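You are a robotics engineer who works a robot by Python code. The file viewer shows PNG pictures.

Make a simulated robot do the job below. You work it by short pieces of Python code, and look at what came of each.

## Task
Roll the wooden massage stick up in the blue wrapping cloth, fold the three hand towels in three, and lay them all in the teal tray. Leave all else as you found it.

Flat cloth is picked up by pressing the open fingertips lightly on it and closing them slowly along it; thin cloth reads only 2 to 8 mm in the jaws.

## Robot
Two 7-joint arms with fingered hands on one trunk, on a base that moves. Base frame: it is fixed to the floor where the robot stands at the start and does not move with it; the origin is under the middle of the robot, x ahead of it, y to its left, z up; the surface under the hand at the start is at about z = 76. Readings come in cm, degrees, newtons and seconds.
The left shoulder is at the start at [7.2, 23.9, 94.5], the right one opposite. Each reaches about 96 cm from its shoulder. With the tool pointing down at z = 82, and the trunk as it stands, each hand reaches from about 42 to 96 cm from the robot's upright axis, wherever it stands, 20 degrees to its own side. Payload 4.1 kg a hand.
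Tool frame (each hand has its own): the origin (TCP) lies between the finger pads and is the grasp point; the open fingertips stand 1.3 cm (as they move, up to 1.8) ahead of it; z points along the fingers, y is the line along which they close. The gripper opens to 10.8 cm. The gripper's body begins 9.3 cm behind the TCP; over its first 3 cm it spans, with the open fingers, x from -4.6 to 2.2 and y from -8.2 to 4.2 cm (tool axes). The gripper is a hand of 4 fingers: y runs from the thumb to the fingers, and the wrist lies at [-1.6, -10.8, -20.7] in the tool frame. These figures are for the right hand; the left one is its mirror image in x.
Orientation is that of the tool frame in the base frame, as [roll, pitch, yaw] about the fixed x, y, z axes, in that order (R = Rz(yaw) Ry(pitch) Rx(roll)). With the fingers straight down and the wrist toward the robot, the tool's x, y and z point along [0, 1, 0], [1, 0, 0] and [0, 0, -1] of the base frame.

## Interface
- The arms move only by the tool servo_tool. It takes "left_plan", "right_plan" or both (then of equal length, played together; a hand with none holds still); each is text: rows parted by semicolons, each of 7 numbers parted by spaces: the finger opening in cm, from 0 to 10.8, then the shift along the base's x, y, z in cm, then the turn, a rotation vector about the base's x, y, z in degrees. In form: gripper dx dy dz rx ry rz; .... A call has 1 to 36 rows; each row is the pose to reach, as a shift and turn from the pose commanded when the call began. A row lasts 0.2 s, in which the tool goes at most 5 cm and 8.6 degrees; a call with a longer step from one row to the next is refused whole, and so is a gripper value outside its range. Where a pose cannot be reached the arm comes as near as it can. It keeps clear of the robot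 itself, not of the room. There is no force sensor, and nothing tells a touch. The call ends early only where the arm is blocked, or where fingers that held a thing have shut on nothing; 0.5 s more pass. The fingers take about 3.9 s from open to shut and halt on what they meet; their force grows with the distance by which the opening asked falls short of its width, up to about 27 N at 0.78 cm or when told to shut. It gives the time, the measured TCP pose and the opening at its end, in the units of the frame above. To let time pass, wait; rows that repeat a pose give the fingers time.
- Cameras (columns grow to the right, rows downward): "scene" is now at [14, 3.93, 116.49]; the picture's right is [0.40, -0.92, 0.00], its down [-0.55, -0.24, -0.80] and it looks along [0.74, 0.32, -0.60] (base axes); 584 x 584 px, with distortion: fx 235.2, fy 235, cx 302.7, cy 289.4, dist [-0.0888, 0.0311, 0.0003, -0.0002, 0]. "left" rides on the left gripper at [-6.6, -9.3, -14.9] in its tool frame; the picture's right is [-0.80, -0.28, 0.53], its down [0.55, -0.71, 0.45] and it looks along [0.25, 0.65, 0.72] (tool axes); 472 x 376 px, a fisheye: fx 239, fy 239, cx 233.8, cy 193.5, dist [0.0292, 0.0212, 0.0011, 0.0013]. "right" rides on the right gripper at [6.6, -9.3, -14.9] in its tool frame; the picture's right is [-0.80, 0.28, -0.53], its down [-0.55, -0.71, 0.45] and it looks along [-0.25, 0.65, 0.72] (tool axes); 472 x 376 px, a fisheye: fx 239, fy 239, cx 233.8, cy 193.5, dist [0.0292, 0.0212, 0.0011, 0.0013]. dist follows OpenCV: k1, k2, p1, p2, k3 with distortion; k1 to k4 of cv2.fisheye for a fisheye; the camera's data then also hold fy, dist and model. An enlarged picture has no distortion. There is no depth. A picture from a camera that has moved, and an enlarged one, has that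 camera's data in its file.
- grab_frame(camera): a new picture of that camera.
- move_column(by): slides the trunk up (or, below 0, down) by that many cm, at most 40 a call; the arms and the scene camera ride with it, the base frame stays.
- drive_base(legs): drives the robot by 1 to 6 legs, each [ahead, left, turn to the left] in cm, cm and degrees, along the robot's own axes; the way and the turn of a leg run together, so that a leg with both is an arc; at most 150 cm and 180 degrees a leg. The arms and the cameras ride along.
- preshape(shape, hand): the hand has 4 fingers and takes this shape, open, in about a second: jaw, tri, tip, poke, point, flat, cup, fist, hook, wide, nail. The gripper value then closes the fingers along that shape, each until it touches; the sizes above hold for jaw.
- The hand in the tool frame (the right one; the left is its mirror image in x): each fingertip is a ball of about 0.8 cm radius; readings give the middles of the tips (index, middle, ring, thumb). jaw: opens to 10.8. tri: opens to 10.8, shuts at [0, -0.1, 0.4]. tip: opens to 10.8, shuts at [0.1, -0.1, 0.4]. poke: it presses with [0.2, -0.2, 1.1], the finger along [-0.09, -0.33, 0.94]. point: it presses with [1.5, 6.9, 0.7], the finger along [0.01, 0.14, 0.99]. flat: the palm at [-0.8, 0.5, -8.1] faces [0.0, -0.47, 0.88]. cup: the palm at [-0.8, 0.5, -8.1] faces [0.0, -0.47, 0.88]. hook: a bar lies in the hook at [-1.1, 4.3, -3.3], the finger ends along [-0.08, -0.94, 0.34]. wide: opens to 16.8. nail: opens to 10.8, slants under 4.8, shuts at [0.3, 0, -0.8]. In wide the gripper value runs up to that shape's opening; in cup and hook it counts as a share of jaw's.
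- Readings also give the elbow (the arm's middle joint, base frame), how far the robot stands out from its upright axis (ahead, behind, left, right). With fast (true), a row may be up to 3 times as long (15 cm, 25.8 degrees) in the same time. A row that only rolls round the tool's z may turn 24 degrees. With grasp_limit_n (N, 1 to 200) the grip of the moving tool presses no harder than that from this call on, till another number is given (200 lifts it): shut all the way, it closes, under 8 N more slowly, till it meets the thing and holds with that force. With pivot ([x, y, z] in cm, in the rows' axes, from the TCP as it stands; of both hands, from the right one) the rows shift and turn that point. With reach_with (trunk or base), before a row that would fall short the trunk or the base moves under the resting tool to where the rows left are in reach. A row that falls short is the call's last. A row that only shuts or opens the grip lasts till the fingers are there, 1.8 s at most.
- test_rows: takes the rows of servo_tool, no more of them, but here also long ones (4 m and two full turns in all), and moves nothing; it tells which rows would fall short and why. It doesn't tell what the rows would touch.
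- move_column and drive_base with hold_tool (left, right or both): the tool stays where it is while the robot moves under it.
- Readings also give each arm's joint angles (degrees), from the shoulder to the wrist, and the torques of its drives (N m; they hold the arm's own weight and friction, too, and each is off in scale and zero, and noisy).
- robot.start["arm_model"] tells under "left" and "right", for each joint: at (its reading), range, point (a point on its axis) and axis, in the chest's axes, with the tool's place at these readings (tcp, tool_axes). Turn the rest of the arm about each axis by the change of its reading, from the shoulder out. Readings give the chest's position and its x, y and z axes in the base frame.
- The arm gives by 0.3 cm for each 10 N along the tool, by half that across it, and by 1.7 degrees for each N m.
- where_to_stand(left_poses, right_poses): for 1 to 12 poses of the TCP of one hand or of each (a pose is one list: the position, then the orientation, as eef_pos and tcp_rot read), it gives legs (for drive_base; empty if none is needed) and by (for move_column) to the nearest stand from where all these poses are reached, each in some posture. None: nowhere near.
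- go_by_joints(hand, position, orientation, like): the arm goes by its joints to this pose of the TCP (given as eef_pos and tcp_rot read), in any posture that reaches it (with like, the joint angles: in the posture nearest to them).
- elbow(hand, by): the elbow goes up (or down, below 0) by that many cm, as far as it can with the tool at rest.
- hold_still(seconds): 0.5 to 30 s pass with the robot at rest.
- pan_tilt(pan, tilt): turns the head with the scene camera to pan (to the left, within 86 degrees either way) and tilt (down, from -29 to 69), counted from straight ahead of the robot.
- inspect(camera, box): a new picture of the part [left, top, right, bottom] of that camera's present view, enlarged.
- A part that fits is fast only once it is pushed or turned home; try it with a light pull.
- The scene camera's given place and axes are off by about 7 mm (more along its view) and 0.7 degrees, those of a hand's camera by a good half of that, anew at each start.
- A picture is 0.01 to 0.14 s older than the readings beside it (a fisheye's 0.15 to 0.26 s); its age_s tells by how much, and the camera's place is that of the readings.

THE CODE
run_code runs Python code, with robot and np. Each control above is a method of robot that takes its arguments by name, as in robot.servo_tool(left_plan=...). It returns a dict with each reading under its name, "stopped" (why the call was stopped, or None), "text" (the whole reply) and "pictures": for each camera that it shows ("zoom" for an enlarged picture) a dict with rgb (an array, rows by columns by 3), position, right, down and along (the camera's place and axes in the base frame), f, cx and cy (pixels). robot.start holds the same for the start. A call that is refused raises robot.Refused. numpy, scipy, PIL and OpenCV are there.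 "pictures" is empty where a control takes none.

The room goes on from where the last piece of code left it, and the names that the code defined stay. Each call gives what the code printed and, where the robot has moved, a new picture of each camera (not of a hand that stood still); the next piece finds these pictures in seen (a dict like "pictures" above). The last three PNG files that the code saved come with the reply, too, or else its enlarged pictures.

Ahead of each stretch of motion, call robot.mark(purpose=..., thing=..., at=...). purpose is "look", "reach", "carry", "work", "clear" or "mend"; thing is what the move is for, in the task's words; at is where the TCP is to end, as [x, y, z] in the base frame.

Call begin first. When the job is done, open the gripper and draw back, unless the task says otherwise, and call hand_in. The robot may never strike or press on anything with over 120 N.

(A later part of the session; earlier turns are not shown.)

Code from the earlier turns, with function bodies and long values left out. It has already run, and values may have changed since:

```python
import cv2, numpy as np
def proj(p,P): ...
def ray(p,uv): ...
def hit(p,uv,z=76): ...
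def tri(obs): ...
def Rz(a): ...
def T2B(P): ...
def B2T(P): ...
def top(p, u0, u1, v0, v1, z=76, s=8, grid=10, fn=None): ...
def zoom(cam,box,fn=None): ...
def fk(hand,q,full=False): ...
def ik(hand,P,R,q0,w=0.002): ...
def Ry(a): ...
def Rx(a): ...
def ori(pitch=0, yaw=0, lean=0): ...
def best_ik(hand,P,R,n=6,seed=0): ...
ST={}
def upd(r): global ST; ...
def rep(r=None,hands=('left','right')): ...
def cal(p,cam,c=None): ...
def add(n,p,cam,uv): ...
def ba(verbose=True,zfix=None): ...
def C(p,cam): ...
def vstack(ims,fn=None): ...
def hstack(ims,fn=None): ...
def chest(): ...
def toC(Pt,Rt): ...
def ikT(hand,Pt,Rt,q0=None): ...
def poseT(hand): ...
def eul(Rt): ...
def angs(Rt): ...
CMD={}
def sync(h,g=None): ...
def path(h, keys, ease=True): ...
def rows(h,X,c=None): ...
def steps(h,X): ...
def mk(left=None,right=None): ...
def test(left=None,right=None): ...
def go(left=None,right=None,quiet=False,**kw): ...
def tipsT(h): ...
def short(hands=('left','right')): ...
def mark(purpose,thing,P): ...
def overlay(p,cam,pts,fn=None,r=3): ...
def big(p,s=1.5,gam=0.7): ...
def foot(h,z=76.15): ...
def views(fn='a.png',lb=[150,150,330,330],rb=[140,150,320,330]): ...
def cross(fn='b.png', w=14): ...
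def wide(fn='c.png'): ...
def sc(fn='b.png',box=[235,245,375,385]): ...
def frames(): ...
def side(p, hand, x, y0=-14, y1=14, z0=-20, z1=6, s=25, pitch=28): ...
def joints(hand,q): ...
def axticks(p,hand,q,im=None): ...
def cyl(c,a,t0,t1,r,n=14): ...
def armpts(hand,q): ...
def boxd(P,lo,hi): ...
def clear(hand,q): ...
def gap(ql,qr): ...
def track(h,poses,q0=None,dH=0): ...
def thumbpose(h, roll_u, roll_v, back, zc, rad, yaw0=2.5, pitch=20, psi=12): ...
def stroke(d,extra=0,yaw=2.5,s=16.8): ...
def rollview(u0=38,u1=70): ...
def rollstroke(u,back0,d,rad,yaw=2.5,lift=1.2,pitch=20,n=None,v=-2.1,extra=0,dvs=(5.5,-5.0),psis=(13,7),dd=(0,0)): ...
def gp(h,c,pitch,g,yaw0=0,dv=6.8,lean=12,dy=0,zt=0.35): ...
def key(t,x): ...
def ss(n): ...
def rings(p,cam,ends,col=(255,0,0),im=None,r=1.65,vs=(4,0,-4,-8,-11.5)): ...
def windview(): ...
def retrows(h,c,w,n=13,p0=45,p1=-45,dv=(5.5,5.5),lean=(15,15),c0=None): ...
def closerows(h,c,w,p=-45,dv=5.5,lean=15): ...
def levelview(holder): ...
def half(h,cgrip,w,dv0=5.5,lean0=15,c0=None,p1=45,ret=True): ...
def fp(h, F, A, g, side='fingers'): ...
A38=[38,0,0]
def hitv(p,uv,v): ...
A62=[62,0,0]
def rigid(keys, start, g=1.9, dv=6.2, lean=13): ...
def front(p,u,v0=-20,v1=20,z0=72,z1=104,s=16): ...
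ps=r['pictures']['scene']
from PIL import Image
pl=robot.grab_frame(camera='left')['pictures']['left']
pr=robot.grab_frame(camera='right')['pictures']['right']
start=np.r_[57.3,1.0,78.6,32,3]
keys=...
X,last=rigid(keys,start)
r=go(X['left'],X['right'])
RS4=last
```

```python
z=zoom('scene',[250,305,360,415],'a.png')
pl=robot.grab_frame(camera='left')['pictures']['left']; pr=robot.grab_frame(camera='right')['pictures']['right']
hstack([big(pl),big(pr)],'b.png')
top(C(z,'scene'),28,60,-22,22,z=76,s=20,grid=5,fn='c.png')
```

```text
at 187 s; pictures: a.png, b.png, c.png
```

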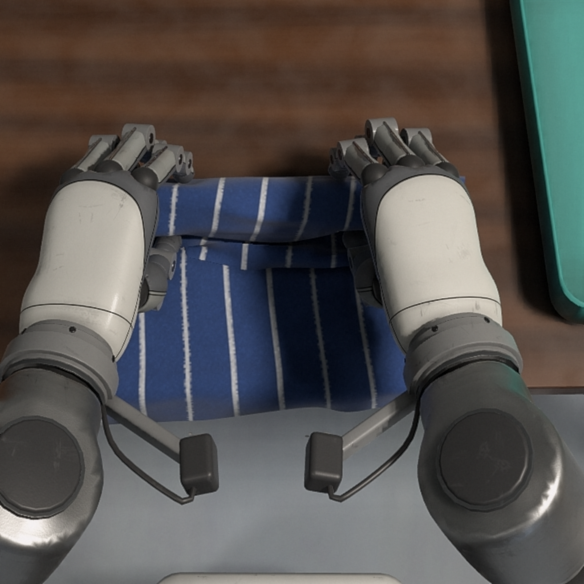

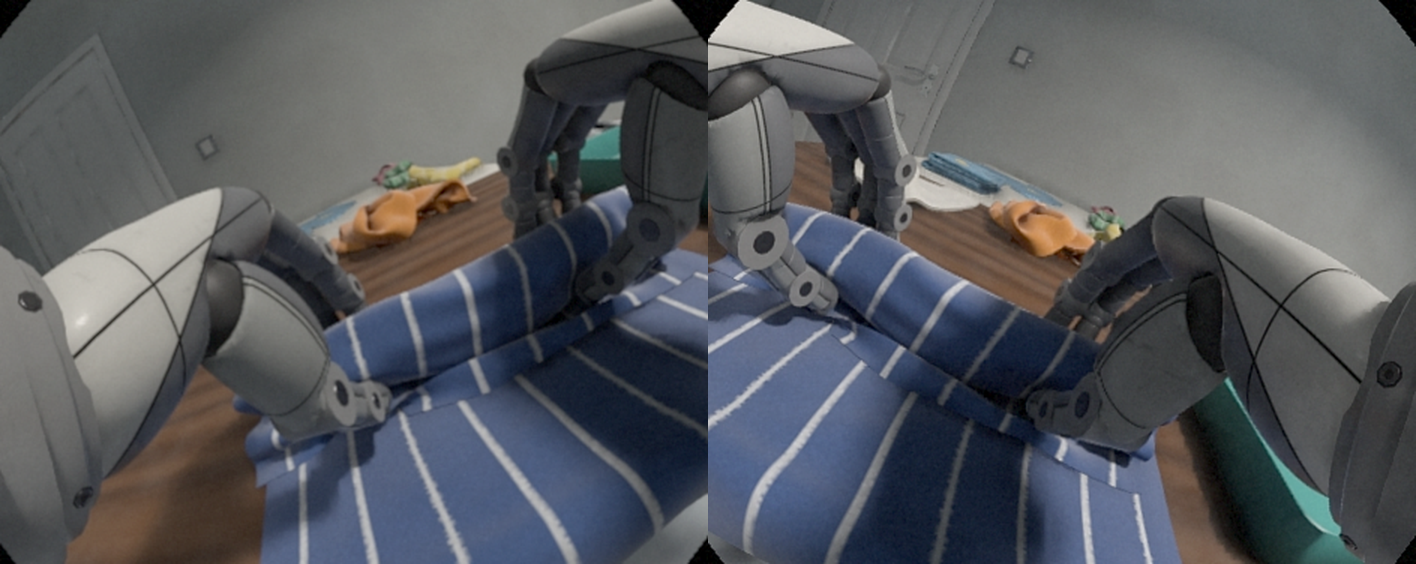

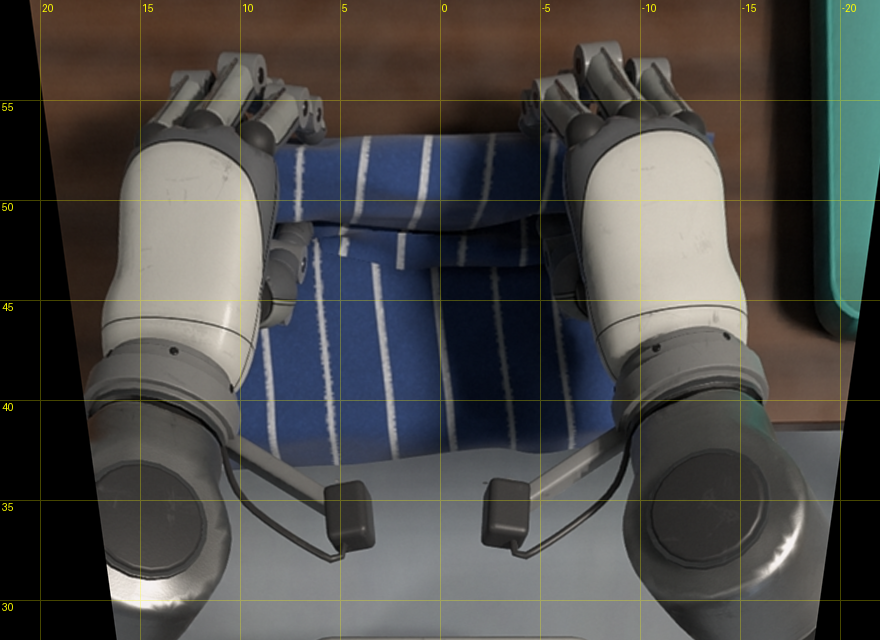

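```python
a=zoom('left',[290,200,472,376]); b=zoom('right',[0,200,182,376])
hstack([big(a,1.3),big(b,1.3)],'a.png')
z=zoom('scene',[275,360,335,400],'b.png')
for h,p in (('left',pl),('right',pr)): print(h,B2T(np.array(C(p,h)['position'])))
print(B2T(np.array(C(z,'scene')['position'])))
```

```text
left [33.46  4.38 87.92]
right [33.74 -2.62 87.86]
[ 19.27  -0.77 157.67]
at 187 s; pictures: a.png, b.png
```

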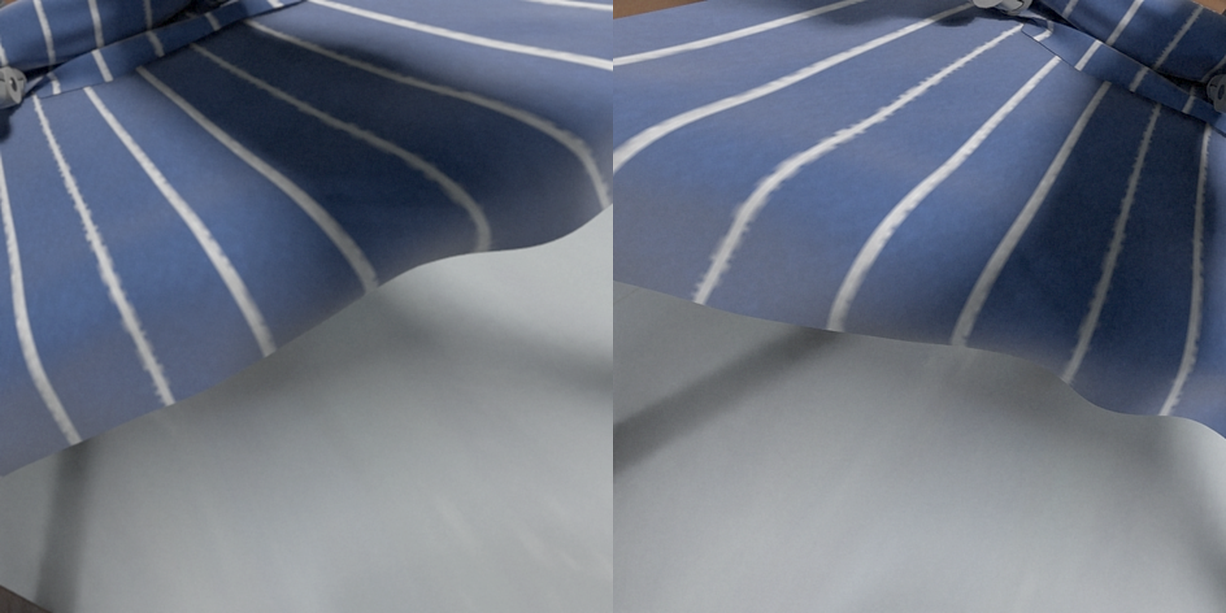

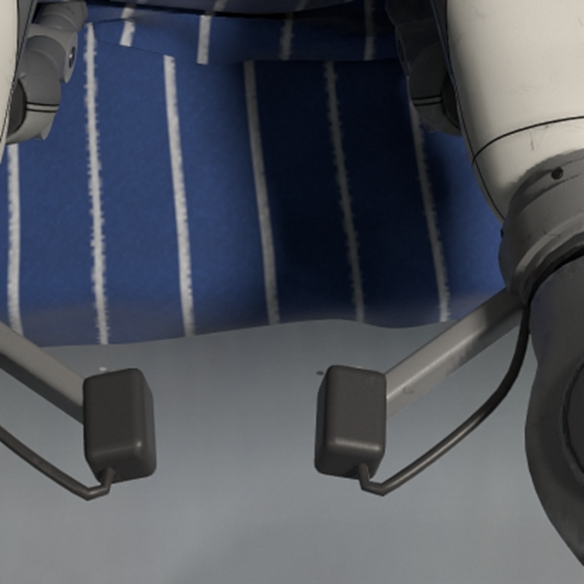

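```python
X,last=rigid([(6,[53.4,1,78.6],32,-4.5)],RS4)
for h in X:
    o=track(h,[(x[:3],x[3:6]) for x in X[h]]); print(h,o[-1][2])
mark('work','massage stick in the blue wrapping cloth',[53.4,1,78.6])
r=go(X['left'],X['right']); RS5=last
```

```text
left {'table': np.float64(3.9), 'tray': np.float64(30.1), 'W': array([34.6, 15. , 90. ]), 'a6': array([-0.18,  0.49, -0.85])}
right {'table': np.float64(5.7), 'tray': np.float64(9.5), 'W': array([32.6, -9.8, 89.9]), 'a6': array([-0.28, -0.36, -0.89])}
t 188.4 left P [53.66  7.28 78.86] A [ 32.6 -11.3 -11.2] err [-0.04  0.08 -0.04] w 2.94 cmd 1.9 q [  4  30 -65  84 -76 -41 127] tq [ 6.58  2.49  3.07  8.57 -0.81 -0.19  0.04]
     tool tips [[-0.86, 2.31, 0.5], [0.91, 2.37, 0.37], [2.77, 2.29, 0.15], [0.17, -2.34, 0.31]] tip z [79.03 78.83 78.61 76.53]
t 188.4 right P [52.71 -5.15 78.88] A [32.7  2.6 11. ] err [-0.02  0.02 -0.02] w 3.16 cmd 1.9 q [  1  23 -64  83 -74 -50 121] tq [ 7.67 -0.41  3.2   9.03 -0.91 -0.15  0.11]
     tool tips [[0.81, 2.31, 0.41], [-0.89, 2.4, 0.34], [-2.85, 2.32, 0.05], [-0.25, -2.4, 0.28]] tip z [79.12 78.9  78.73 76.53]
at 188 s; pictures: scene, right, left
```

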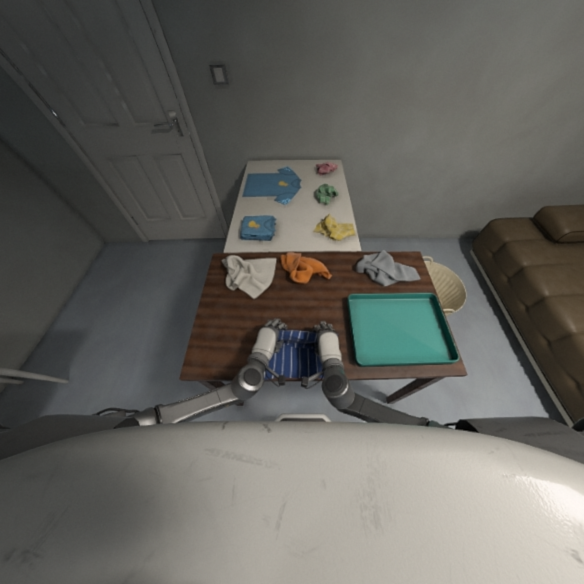

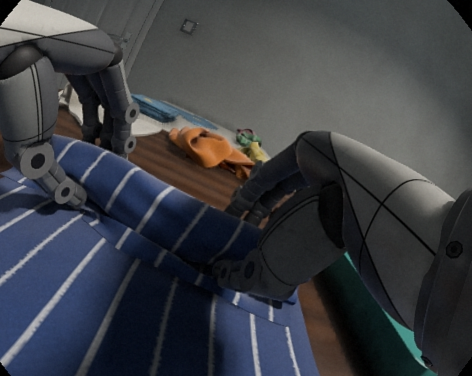

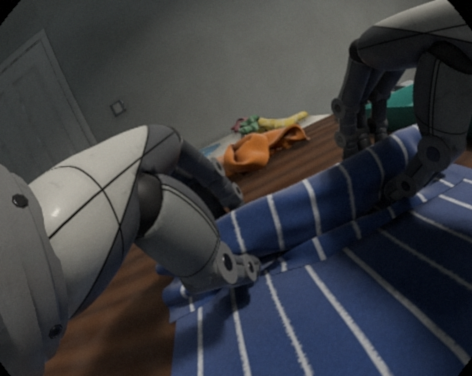

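```python
z=zoom('scene',[250,305,360,415])
pl=robot.grab_frame(camera='left')['pictures']['left']; pr=robot.grab_frame(camera='right')['pictures']['right']
hstack([big(pl),big(pr)],'b.png')
top(C(z,'scene'),28,60,-22,22,z=76,s=20,grid=5,fn='c.png')
a=zoom('left',[290,200,472,376]); b=zoom('right',[0,200,182,376])
hstack([big(a,1.3),big(b,1.3)],'a.png')
```

```text
at 188 s; pictures: b.png, c.png, a.png
```

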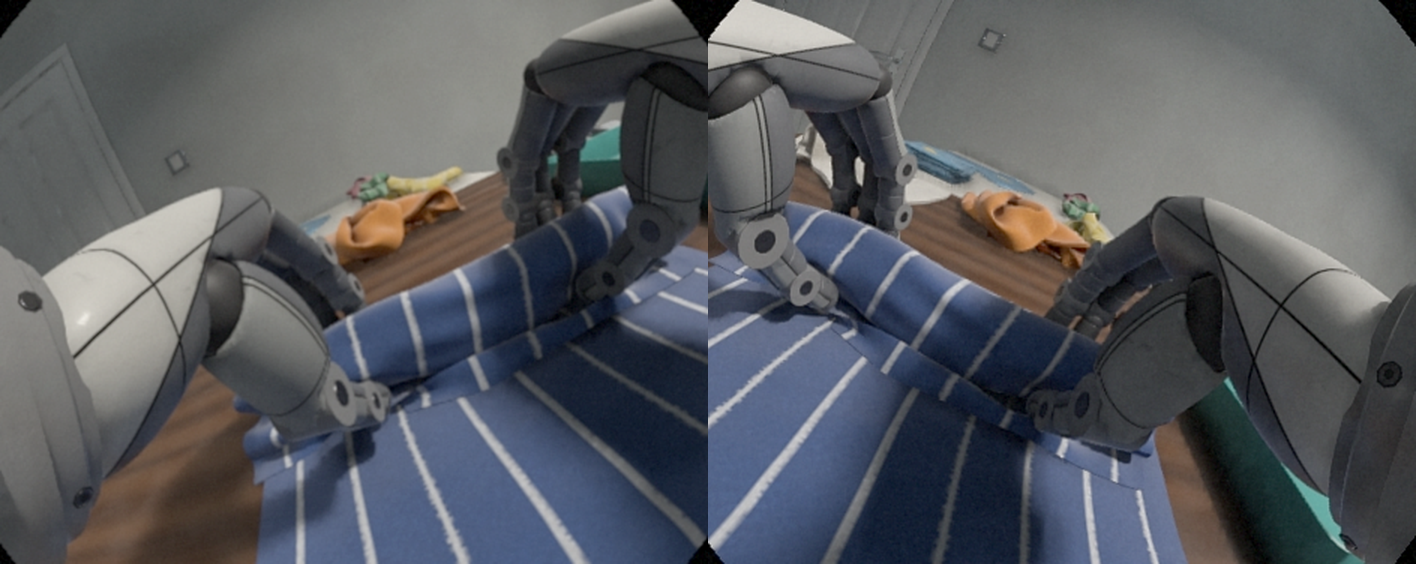

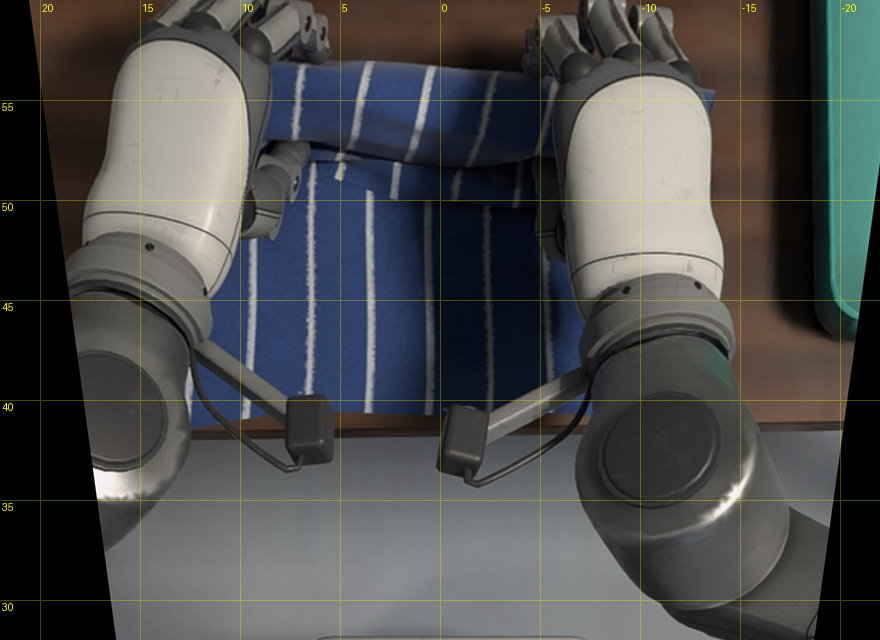

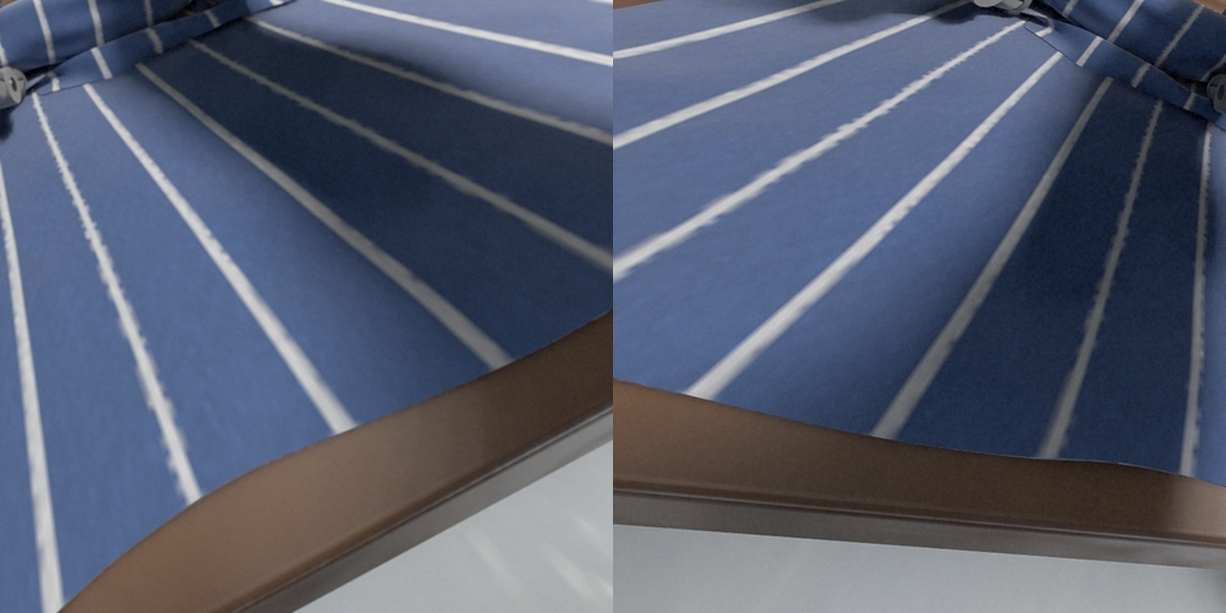

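```python
K={}
for h,v in (('left',11.0),('right',-10.2)):
    c=CMD[h].copy(); s=1 if h=='left' else -1
    hov=fp(h,[42.6,v,79.0],[38,0,0],7.5)
    K[h]=[(1,c[:3],c[3:6],3.3),(5,c[:3]+[-0.1,0,0.6],c[3:6],5.4),(9,c[:3]+[-2.2,s*0.6,4.6],c[3:6]*[1,.8,.8],7.0),(13,[44.5,v-s*1.0,82.0],[36,c[4]*.3,c[5]*.3],7.5),(17,hov[:3],hov[3:6],7.5)]
    X=path(h,K[h]); o=track(h,[(x[:3],x[3:6]) for x in X])
    print(h,hov.round(1),[ (o[i][2]['table'],o[i][2]['tray']) for i in range(0,len(o),2)])
    for i in range(len(X)):
        x=X[i]; R=ori(*x[3:6]); print(i,(x[:3]+R@[0,x[6]/2+.8,.39]).round(1),(x[:3]+R@[0,-x[6]/2-.8,.28]).round(1)) if h=='left' else None
test(K['left'],K['right'])
```

```text
left [38.8 11.  76.5 38.   0.   0.   7.5] [(np.float64(3.9), np.float64(30.1)), (np.float64(4.1), np.float64(30.2)), (np.float64(4.4), np.float64(30.4)), (np.float64(6.7), np.float64(31.8)), (np.float64(9.2), np.float64(32.7)), (np.float64(11.3), np.float64(33.2)), (np.float64(14.3), np.float64(33.8)), (np.float64(17.0), np.float64(33.9)), (np.float64(18.4), np.float64(34.2))]
0 [56.   6.9 79.9] [51.8  7.3 77.4]
1 [56.2  6.9 80.1] [51.5  7.3 77.3]
2 [56.4  6.9 80.3] [51.3  7.3 77.3]
3 [56.6  6.9 80.6] [51.   7.3 77.3]
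4 [56.8  6.9 81. ] [50.8  7.4 77.4]
5 [56.7  6.9 81.9] [50.4  7.4 78.1]
6 [56.4  7.  83.4] [49.8  7.6 79.3]
7 [55.9  7.2 84.8] [49.   7.7 80.5]
8 [55.3  7.5 85.5] [48.  8. 81.]
9 [54.1  7.9 85.4] [46.7  8.4 80.8]
10 [52.3  8.6 85.2] [44.9  8.9 80.4]
11 [50.2  9.4 84.8] [42.8  9.6 79.8]
12 [48.4  9.9 84.4] [41.  10.  79.1]
13 [46.7 10.3 83.3] [39.3 10.4 78. ]
14 [44.9 10.6 81.7] [37.6 10.7 76.3]
15 [43.4 10.9 80. ] [36.2 10.9 74.6]
16 [42.6 11.  79. ] [35.4 11.  73.5]
right [ 38.8 -10.2  76.5  38.    0.    0.    7.5] [(np.float64(5.7), np.float64(9.5)), (np.float64(5.8), np.float64(9.6)), (np.float64(6.1), np.float64(9.8)), (np.float64(8.1), np.float64(11.3)), (np.float64(10.5), np.float64(13.4)), (np.float64(12.3), np.float64(15.3)), (np.float64(14.6), np.float64(17.9)), (np.float64(17.1), np.float64(20.3)), (np.float64(18.4), np.float64(22.2))]
rows 17 {'left': (np.float64(2.44), np.float64(2.6)), 'right': (np.float64(2.44), np.float64(1.98))}
every row is in reach
left fingertips at the last pose, as now bent (base frame): [[34.8, 23.7, 77.5], [34.1, 25.3, 77.6], [33.3, 27.0, 77.8], [30.8, 23.4, 74.8]]
right fingertips at the last pose, as now bent (base frame): [[41.5, 5.4, 77.6], [42.2, 3.8, 77.8], [42.6, 1.9, 77.9], [38.4, 3.1, 74.8]]
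at 188 s; pictures: scene
```

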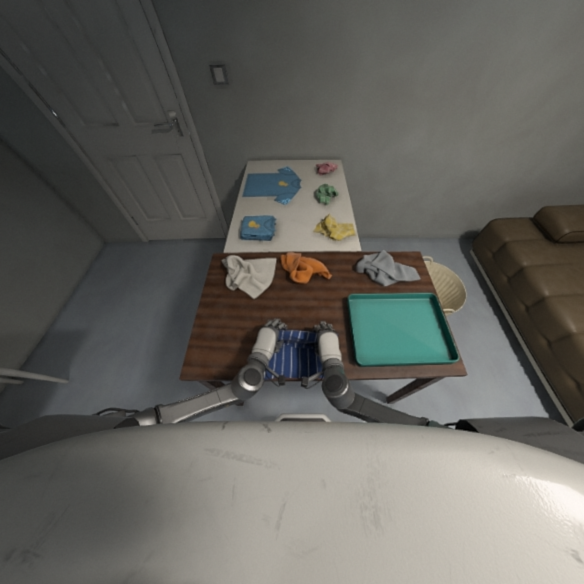

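```python
for h,v in (('left',11.0),('right',-10.2)):
    c=CMD[h].copy(); s=1 if h=='left' else -1
    hov=fp(h,[42.4,v,80.0],[38,0,0],7.5)
    K[h]=[(1,c[:3],c[3:6],3.3),(5,c[:3]+[-0.1,0,0.6],c[3:6],5.4),(9,c[:3]+[-2.2,s*0.6,4.6],c[3:6]*[1,.8,.8],7.0),(13,[42.5,v-s*1.0,82.3],[36,c[4]*.3,c[5]*.3],7.5),(17,hov[:3],hov[3:6],7.5)]
mark('reach','blue wrapping cloth',hov[:3]*[1,0,1])
r=go(K['left'],K['right'])
```

```text
t 193.4 left P [38.58 11.   77.46] A [38.  -0.1  0. ] err [ 0.01 -0.   -0.05] w 7.57 cmd 7.5 q [-12  28 -69  85 -91 -64 123] tq [-0.5   1.57  0.76  7.87 -0.96 -0.26  0.01]
     tool tips [[-0.84, 4.48, 0.44], [0.97, 4.4, 0.35], [2.76, 4.6, 0.08], [0.45, -4.55, 0.26]] tip z [79.07 79.09 79.43 73.65]
t 193.4 right P [ 38.55 -10.22  77.52] A [37.9 -0.1  0.2] err [-0.03 -0.02  0.01] w 7.62 cmd 7.5 q [-11  28 -70  84 -90 -65 122] tq [ 1.04  3.09  0.9   7.74 -0.87 -0.44 -0.02]
     tool tips [[0.89, 4.54, 0.45], [-0.79, 4.46, 0.37], [-2.81, 4.55, 0.0], [-0.45, -4.54, 0.27]] tip z [79.16 79.16 79.51 73.72]
at 193 s; pictures: scene, right, left
```

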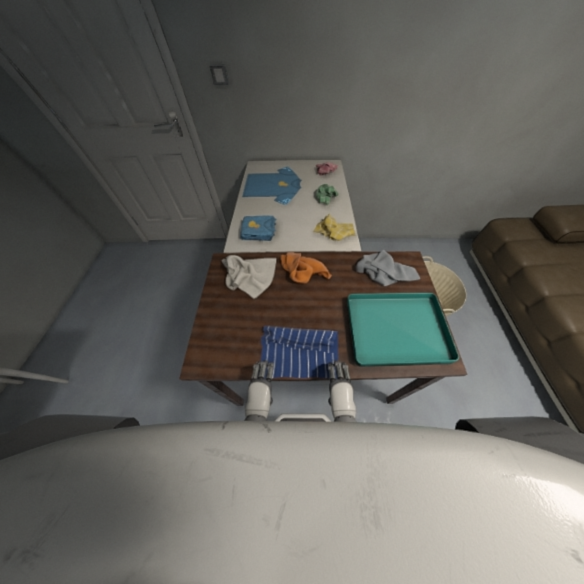

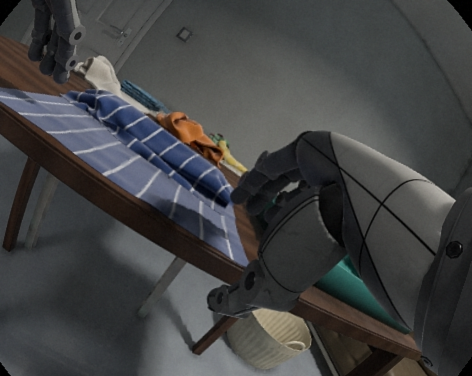

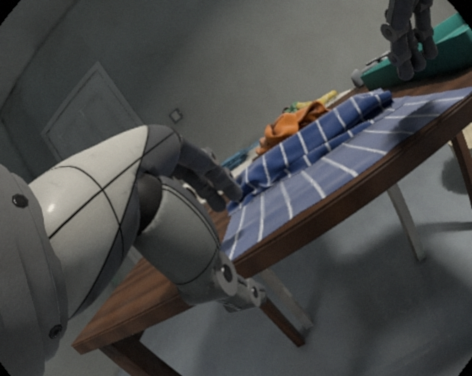

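```python
z=zoom('scene',[250,305,360,415])
pl=robot.grab_frame(camera='left')['pictures']['left']; pr=robot.grab_frame(camera='right')['pictures']['right']
hstack([big(pl),big(pr)],'b.png')
top(C(z,'scene'),28,60,-22,22,z=76,s=20,grid=5,fn='c.png')
hstack([top(C(pl,'left'),32,60,-4,20,z=76.1,s=24,grid=2),top(C(pr,'right'),32,60,-20,4,z=76.1,s=24,grid=2)],'a.png')
```

```text
at 193 s; pictures: b.png, c.png, a.png
```

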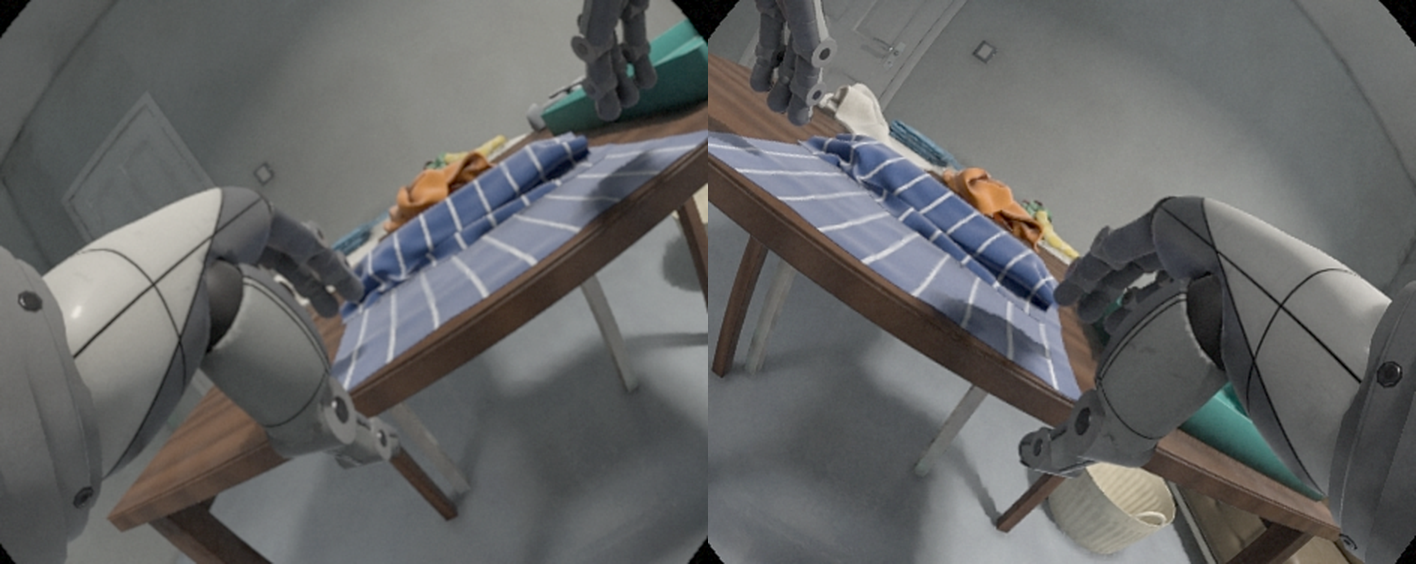

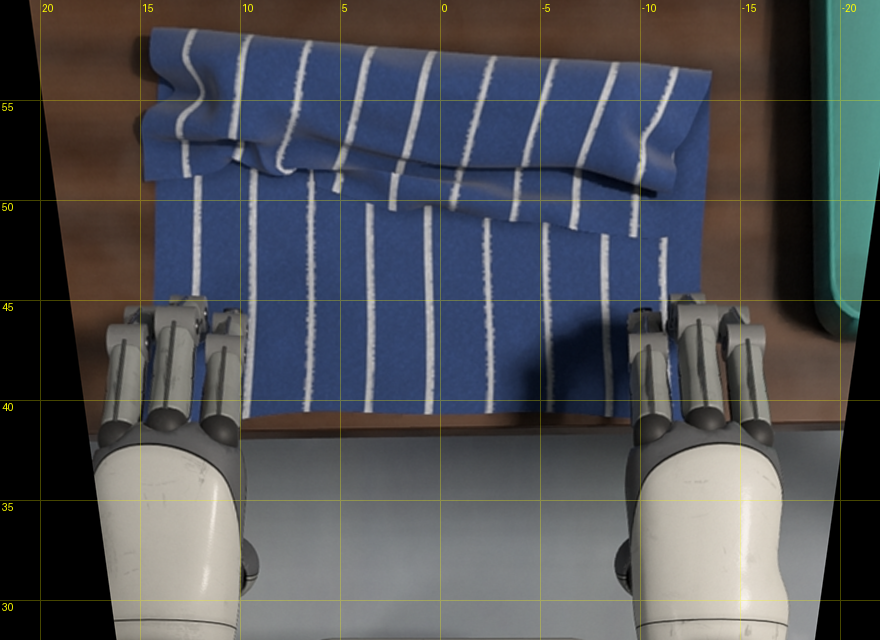

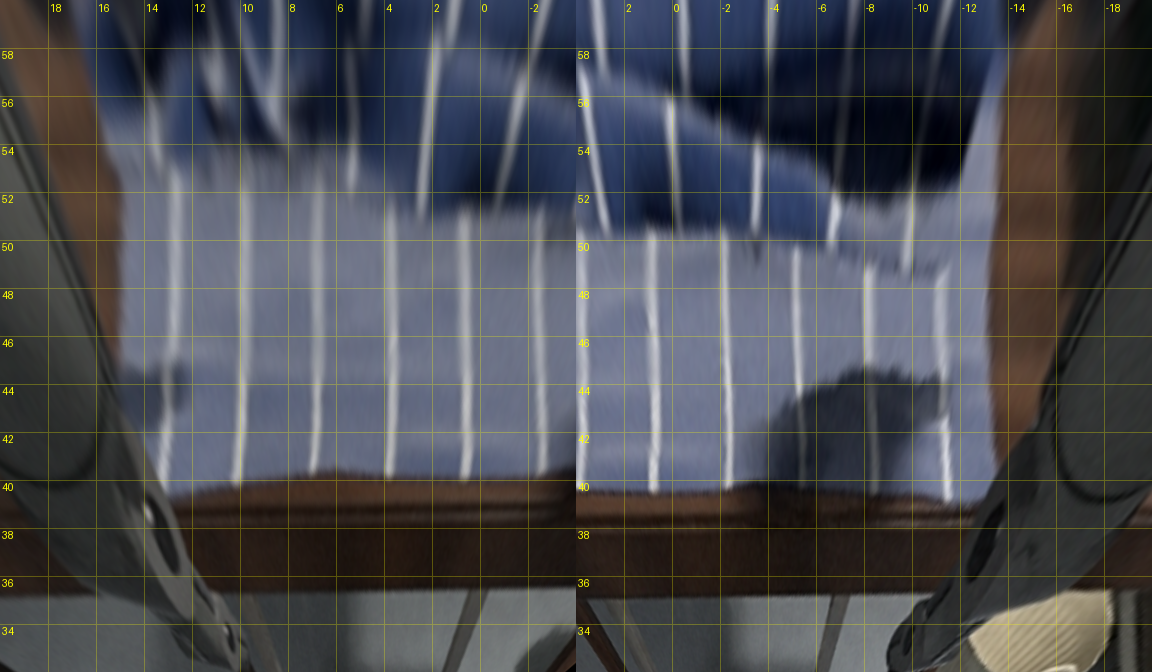

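```python
def kk(t,x): return (t,x[:3],x[3:6],x[6])
for h,v,ue in (('left',11.0,38.6),('right',-10.2,38.9)):
    K[h]=[kk(3,fp(h,[42.2,v,76.9],A38,7.5)),kk(5,fp(h,[42.1,v,76.5],A38,7.5)),kk(10,fp(h,[ue+0.2,v,76.5],A38,7.5))]
mark('work','blue wrapping cloth',[35,0,74])
r=go(K['left'],K['right'])
```

```text
t 195.9 left P [34.98 11.   74.23] A [38.6 -0.1  0. ] err [ 0.   -0.    0.22] w 7.72 cmd 7.5 q [-13  26 -71  77 -96 -67 130] tq [-5.01  2.91 -0.95  3.45  0.37  0.44 -0.04]
     tool tips [[-0.81, 4.61, 0.36], [1.04, 4.71, 0.49], [2.76, 4.6, 0.08], [0.45, -4.55, 0.26]] tip z [76.02 75.99 76.24 70.39]
t 195.9 right P [ 35.32 -10.1   74.23] A [38.6 -0.2  0.2] err [0.04 0.1  0.22] w 7.65 cmd 7.5 q [-12  26 -72  76 -95 -68 130] tq [-2.17  2.8  -0.61  5.04  0.07  0.29  0.03]
     tool tips [[0.89, 4.54, 0.45], [-0.94, 4.55, 0.4], [-2.81, 4.55, 0.0], [-0.45, -4.54, 0.27]] tip z [75.91 75.95 76.26 70.39]
at 196 s; pictures: scene, right, left
```

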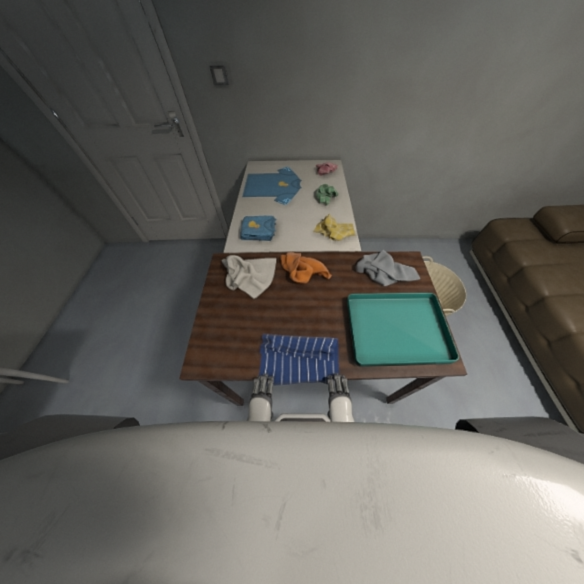

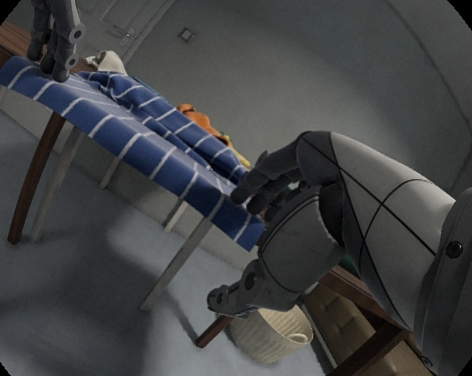

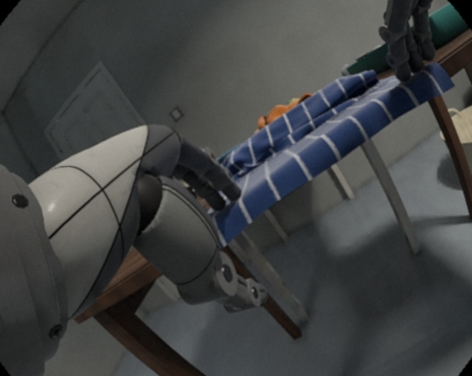

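```python
z=zoom('scene',[250,305,360,415])
pl=robot.grab_frame(camera='left')['pictures']['left']; pr=robot.grab_frame(camera='right')['pictures']['right']
hstack([big(pl),big(pr)],'b.png')
top(C(z,'scene'),28,60,-22,22,z=76,s=20,grid=5,fn='c.png')
```

```text
at 197 s; pictures: b.png, c.png
```

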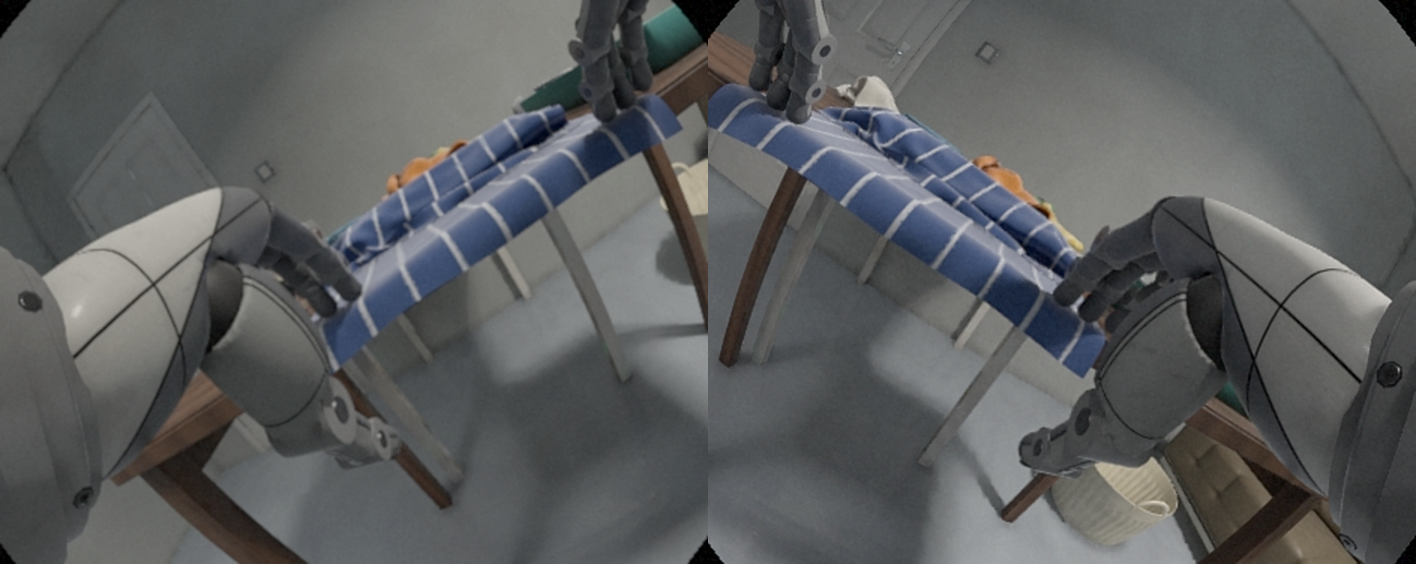

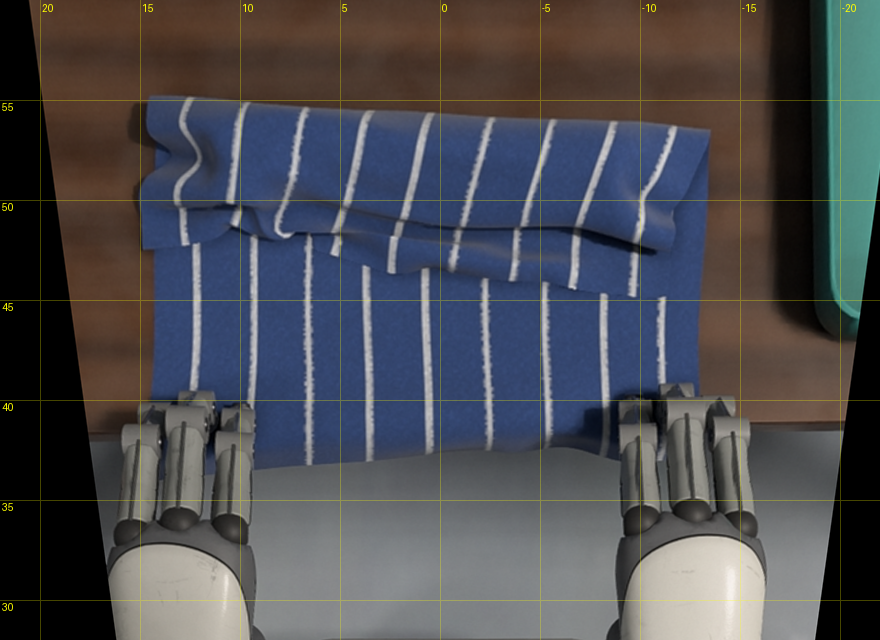

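```python
for h,v,ue in (('left',11.0,38.6),('right',-10.2,38.9)):
    K[h]=[kk(3,fp(h,[ue+0.3,v,77.4],[46,0,0],7.2)),kk(7,fp(h,[ue+0.6,v,77.5],A62,5.6)),kk(11,fp(h,[ue-1.05,v,72.6],A62,4.0,'thumb')),
          kk(15,fp(h,[ue-1.15,v,74.8],A62,2.2,'thumb')),kk(20,fp(h,[ue-1.4,v,75.9],A62,0,'thumb'))]
test(K['left'],K['right'])
mark('reach','blue wrapping cloth',[37.5,0,76.5])
r=go(K['left'],K['right'],grasp_limit_n=10)
```

```text
rows 20 {'left': (np.float64(0.5), np.float64(5.3)), 'right': (np.float64(0.5), np.float64(5.3))}
every row is in reach
left fingertips at the last pose, as now bent (base frame): [[33.7, 23.4, 80.5], [33.1, 25.1, 80.5], [32.2, 26.6, 80.8], [29.2, 23.1, 72.6]]
right fingertips at the last pose, as now bent (base frame): [[40.8, 5.2, 80.6], [41.5, 3.4, 80.6], [41.8, 1.6, 80.7], [37.3, 2.4, 72.6]]
t 202.3 left P [37.34 11.03 76.71] A [61.8  0.1 -0.1] err [ 0.01  0.03 -0.03] w 0.36 cmd 0.0 q [  -8   20  -72   59 -111  -87  145] tq [-0.85  0.38  0.46  5.65 -0.52 -0.53  0.04]
     tool tips [[-0.99, 0.92, 0.39], [0.96, 0.56, 0.26], [2.72, 0.46, -0.05], [-0.18, -0.48, 0.08]] tip z [76.54 76.28 76.33 75.45]
t 202.3 right P [ 37.64 -10.17  76.83] A [62.3 -0.3  0. ] err [0.01 0.03 0.09] w 0.0 cmd 0.0 q [  -7   19  -73   58 -110  -88  145] tq [ 0.16  1.33  0.3   5.76 -0.09 -0.46  0.1 ]
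     tool tips [[0.89, 0.13, 0.41], [-1.02, 0.07, 0.53], [-2.69, 0.0, 0.11], [0.16, -1.03, 0.4]] tip z [75.95 75.85 75.98 74.93]
at 202 s; pictures: scene, right, left
```

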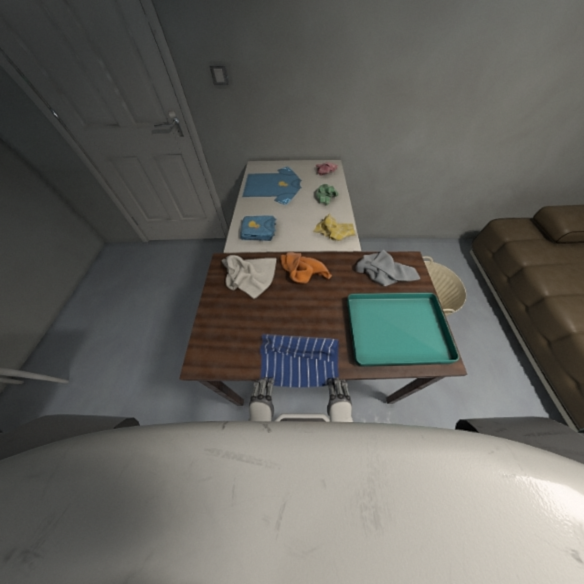

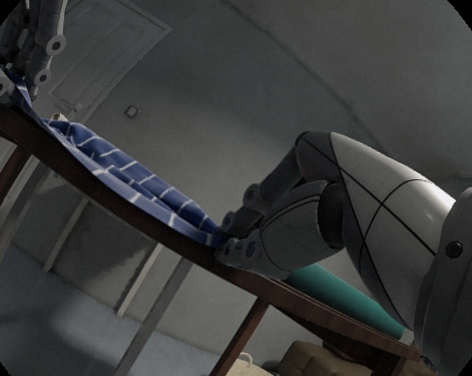

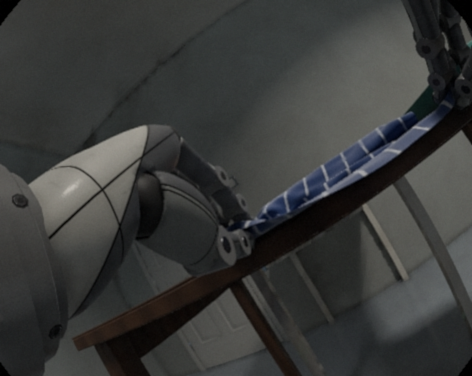

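```python
z=zoom('scene',[250,305,360,415])
pl=robot.grab_frame(camera='left')['pictures']['left']; pr=robot.grab_frame(camera='right')['pictures']['right']
hstack([big(pl),big(pr)],'b.png')
top(C(z,'scene'),28,60,-22,22,z=76,s=20,grid=5,fn='c.png')
views('a.png')
```

```text
at 202 s; pictures: b.png, c.png, a.png
```

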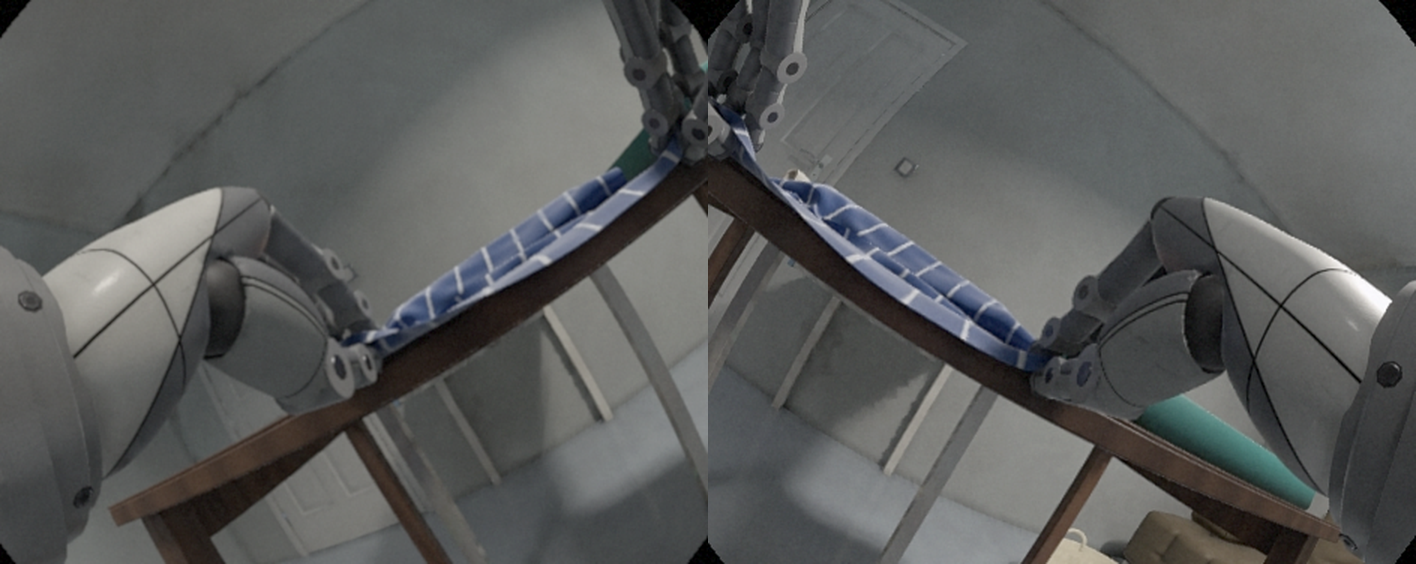

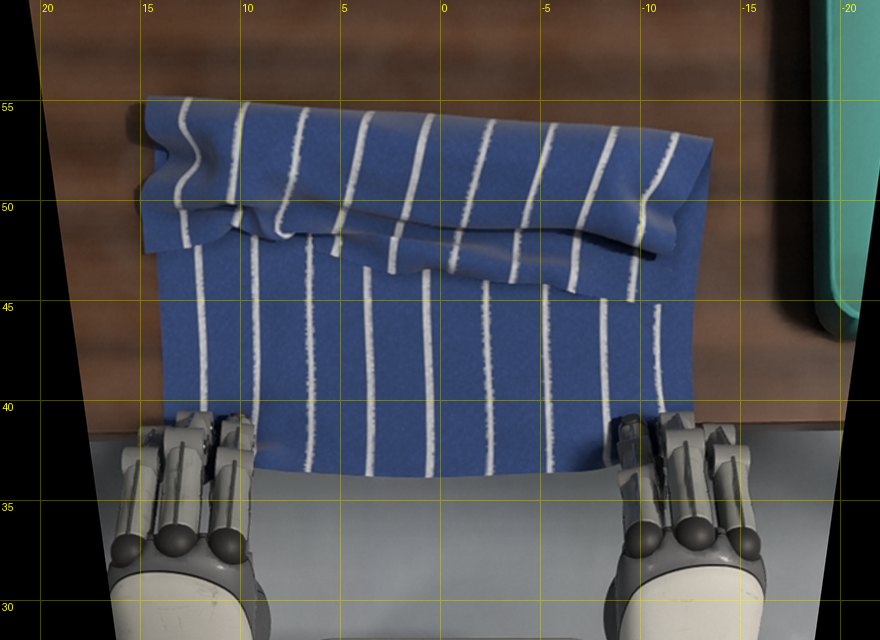

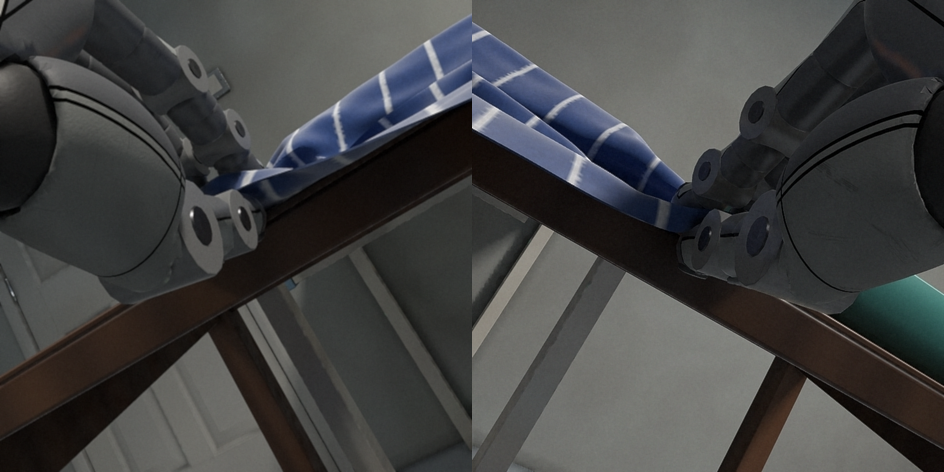

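```python
def ssf(t): return t*t*(3-2*t)
N=20; XX={}
for h,uc,v1 in (('left',52.3,10.3),('right',51.0,-11.0)):
    c=CMD[h].copy(); p0=c[:3]+ori(*c[3:6])@[0,0,0.35]; L=uc-p0[0]; rr=2.0; rowsl=[]
    for i in range(1,N+1):
        t=i/N; s=0.5*t+0.5*ssf(t); th=np.radians(3+183*s**1.15)
        slack=1.0*np.sin(np.pi*min(1,s*1.0))**1.5+0.3*s
        f=L-rr*th-slack
        P=np.array([uc-rr*np.sin(th)-f*np.cos(th), p0[1]+(v1-p0[1])*s, 77.9-rr*np.cos(th)+f*np.sin(th)])
        A=[62-87*s,-3*s,0]
        rowsl.append(np.r_[P-ori(*A)@[0,0,0.35],A,0])
    XX[h]=np.array(rowsl); print(h,L); print(XX[h][:,:4].round(1))
    o=track(h,[(x[:3],x[3:6]) for x in XX[h]]); print([(q[2]['table'],q[2]['tray']) for q in o[::2]], o[-1][0].round())
test(XX['left'],XX['right'])
```

```text
left 14.662616418271163
[[ 37.5  11.   77.6  59.5]
 [ 37.7  11.   78.8  56.4]
 [ 38.2  10.9  80.2  52.8]
 [ 38.9  10.9  81.8  48.8]
 [ 40.   10.9  83.4  44.3]
 [ 41.4  10.8  85.   39.6]
 [ 43.1  10.8  86.4  34.5]
 [ 45.   10.7  87.5  29.3]
 [ 47.2  10.7  88.2  23.9]
 [ 49.4  10.7  88.6  18.5]
 [ 51.5  10.6  88.5  13.1]
 [ 53.6  10.6  88.1   7.7]
 [ 55.5  10.5  87.4   2.5]
 [ 57.1  10.5  86.3  -2.6]
 [ 58.4  10.4  85.1  -7.3]
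 [ 59.4  10.4  83.8 -11.8]
 [ 60.   10.4  82.5 -15.8]
 [ 60.4  10.3  81.3 -19.4]
 [ 60.5  10.3  80.2 -22.5]
 [ 60.5  10.3  79.4 -25. ]]
[(np.float64(19.4), np.float64(35.7)), (np.float64(19.1), np.float64(35.4)), (np.float64(18.5), np.float64(35.8)), (np.float64(18.2), np.float64(36.1)), (np.float64(18.9), np.float64(33.6)), (np.float64(20.4), np.float64(31.7)), (np.float64(21.7), np.float64(31.1)), (np.float64(21.3), np.float64(30.7)), (np.float64(21.4), np.float64(29.8)), (np.float64(21.1), np.float64(28.7))] [ 27.  22. -55.  87.  25. -78.  54.]
right 13.062616418271169
[[ 37.7 -10.2  77.4  59.5]
 [ 38.  -10.3  78.5  56.4]
 [ 38.4 -10.3  79.7  52.8]
 [ 39.1 -10.3  81.1  48.8]
 [ 40.  -10.4  82.6  44.3]
 [ 41.3 -10.4  83.9  39.6]
 [ 42.8 -10.4  85.1  34.5]
 [ 44.5 -10.5  86.   29.3]
 [ 46.3 -10.5  86.7  23.9]
 [ 48.2 -10.6  87.   18.5]
 [ 50.  -10.6  87.   13.1]
 [ 51.8 -10.7  86.6   7.7]
 [ 53.4 -10.7  86.    2.5]
 [ 54.7 -10.8  85.2  -2.6]
 [ 55.8 -10.8  84.2  -7.3]
 [ 56.6 -10.9  83.1 -11.8]
 [ 57.2 -10.9  82.1 -15.8]
 [ 57.5 -11.   81.1 -19.4]
 [ 57.6 -11.   80.2 -22.5]
 [ 57.6 -11.   79.6 -25. ]]
[(np.float64(19.0), np.float64(23.3)), (np.float64(18.9), np.float64(23.2)), (np.float64(18.4), np.float64(22.0)), (np.float64(17.9), np.float64(20.8)), (np.float64(18.2), np.float64(19.9)), (np.float64(19.2), np.float64(19.6)), (np.float64(20.5), np.float64(19.1)), (np.float64(20.6), np.float64(17.9)), (np.float64(20.3), np.float64(17.0)), (np.float64(20.1), np.float64(16.4))] [ 21.  21. -51.  92.  19. -82.  57.]
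rows 20 {'left': (np.float64(2.25), np.float64(5.43)), 'right': (np.float64(1.94), np.float64(5.43))}
every row is in reach
left fingertips at the last pose, as now bent (base frame): [[54.0, 30.0, 78.6], [53.2, 31.7, 78.8], [52.6, 33.3, 79.2], [52.7, 30.3, 79.5]]
right fingertips at the last pose, as now bent (base frame): [[57.5, 10.5, 79.2], [58.0, 8.7, 79.1], [58.6, 7.1, 79.5], [56.8, 9.5, 79.6]]
at 202 s; pictures: scene
```

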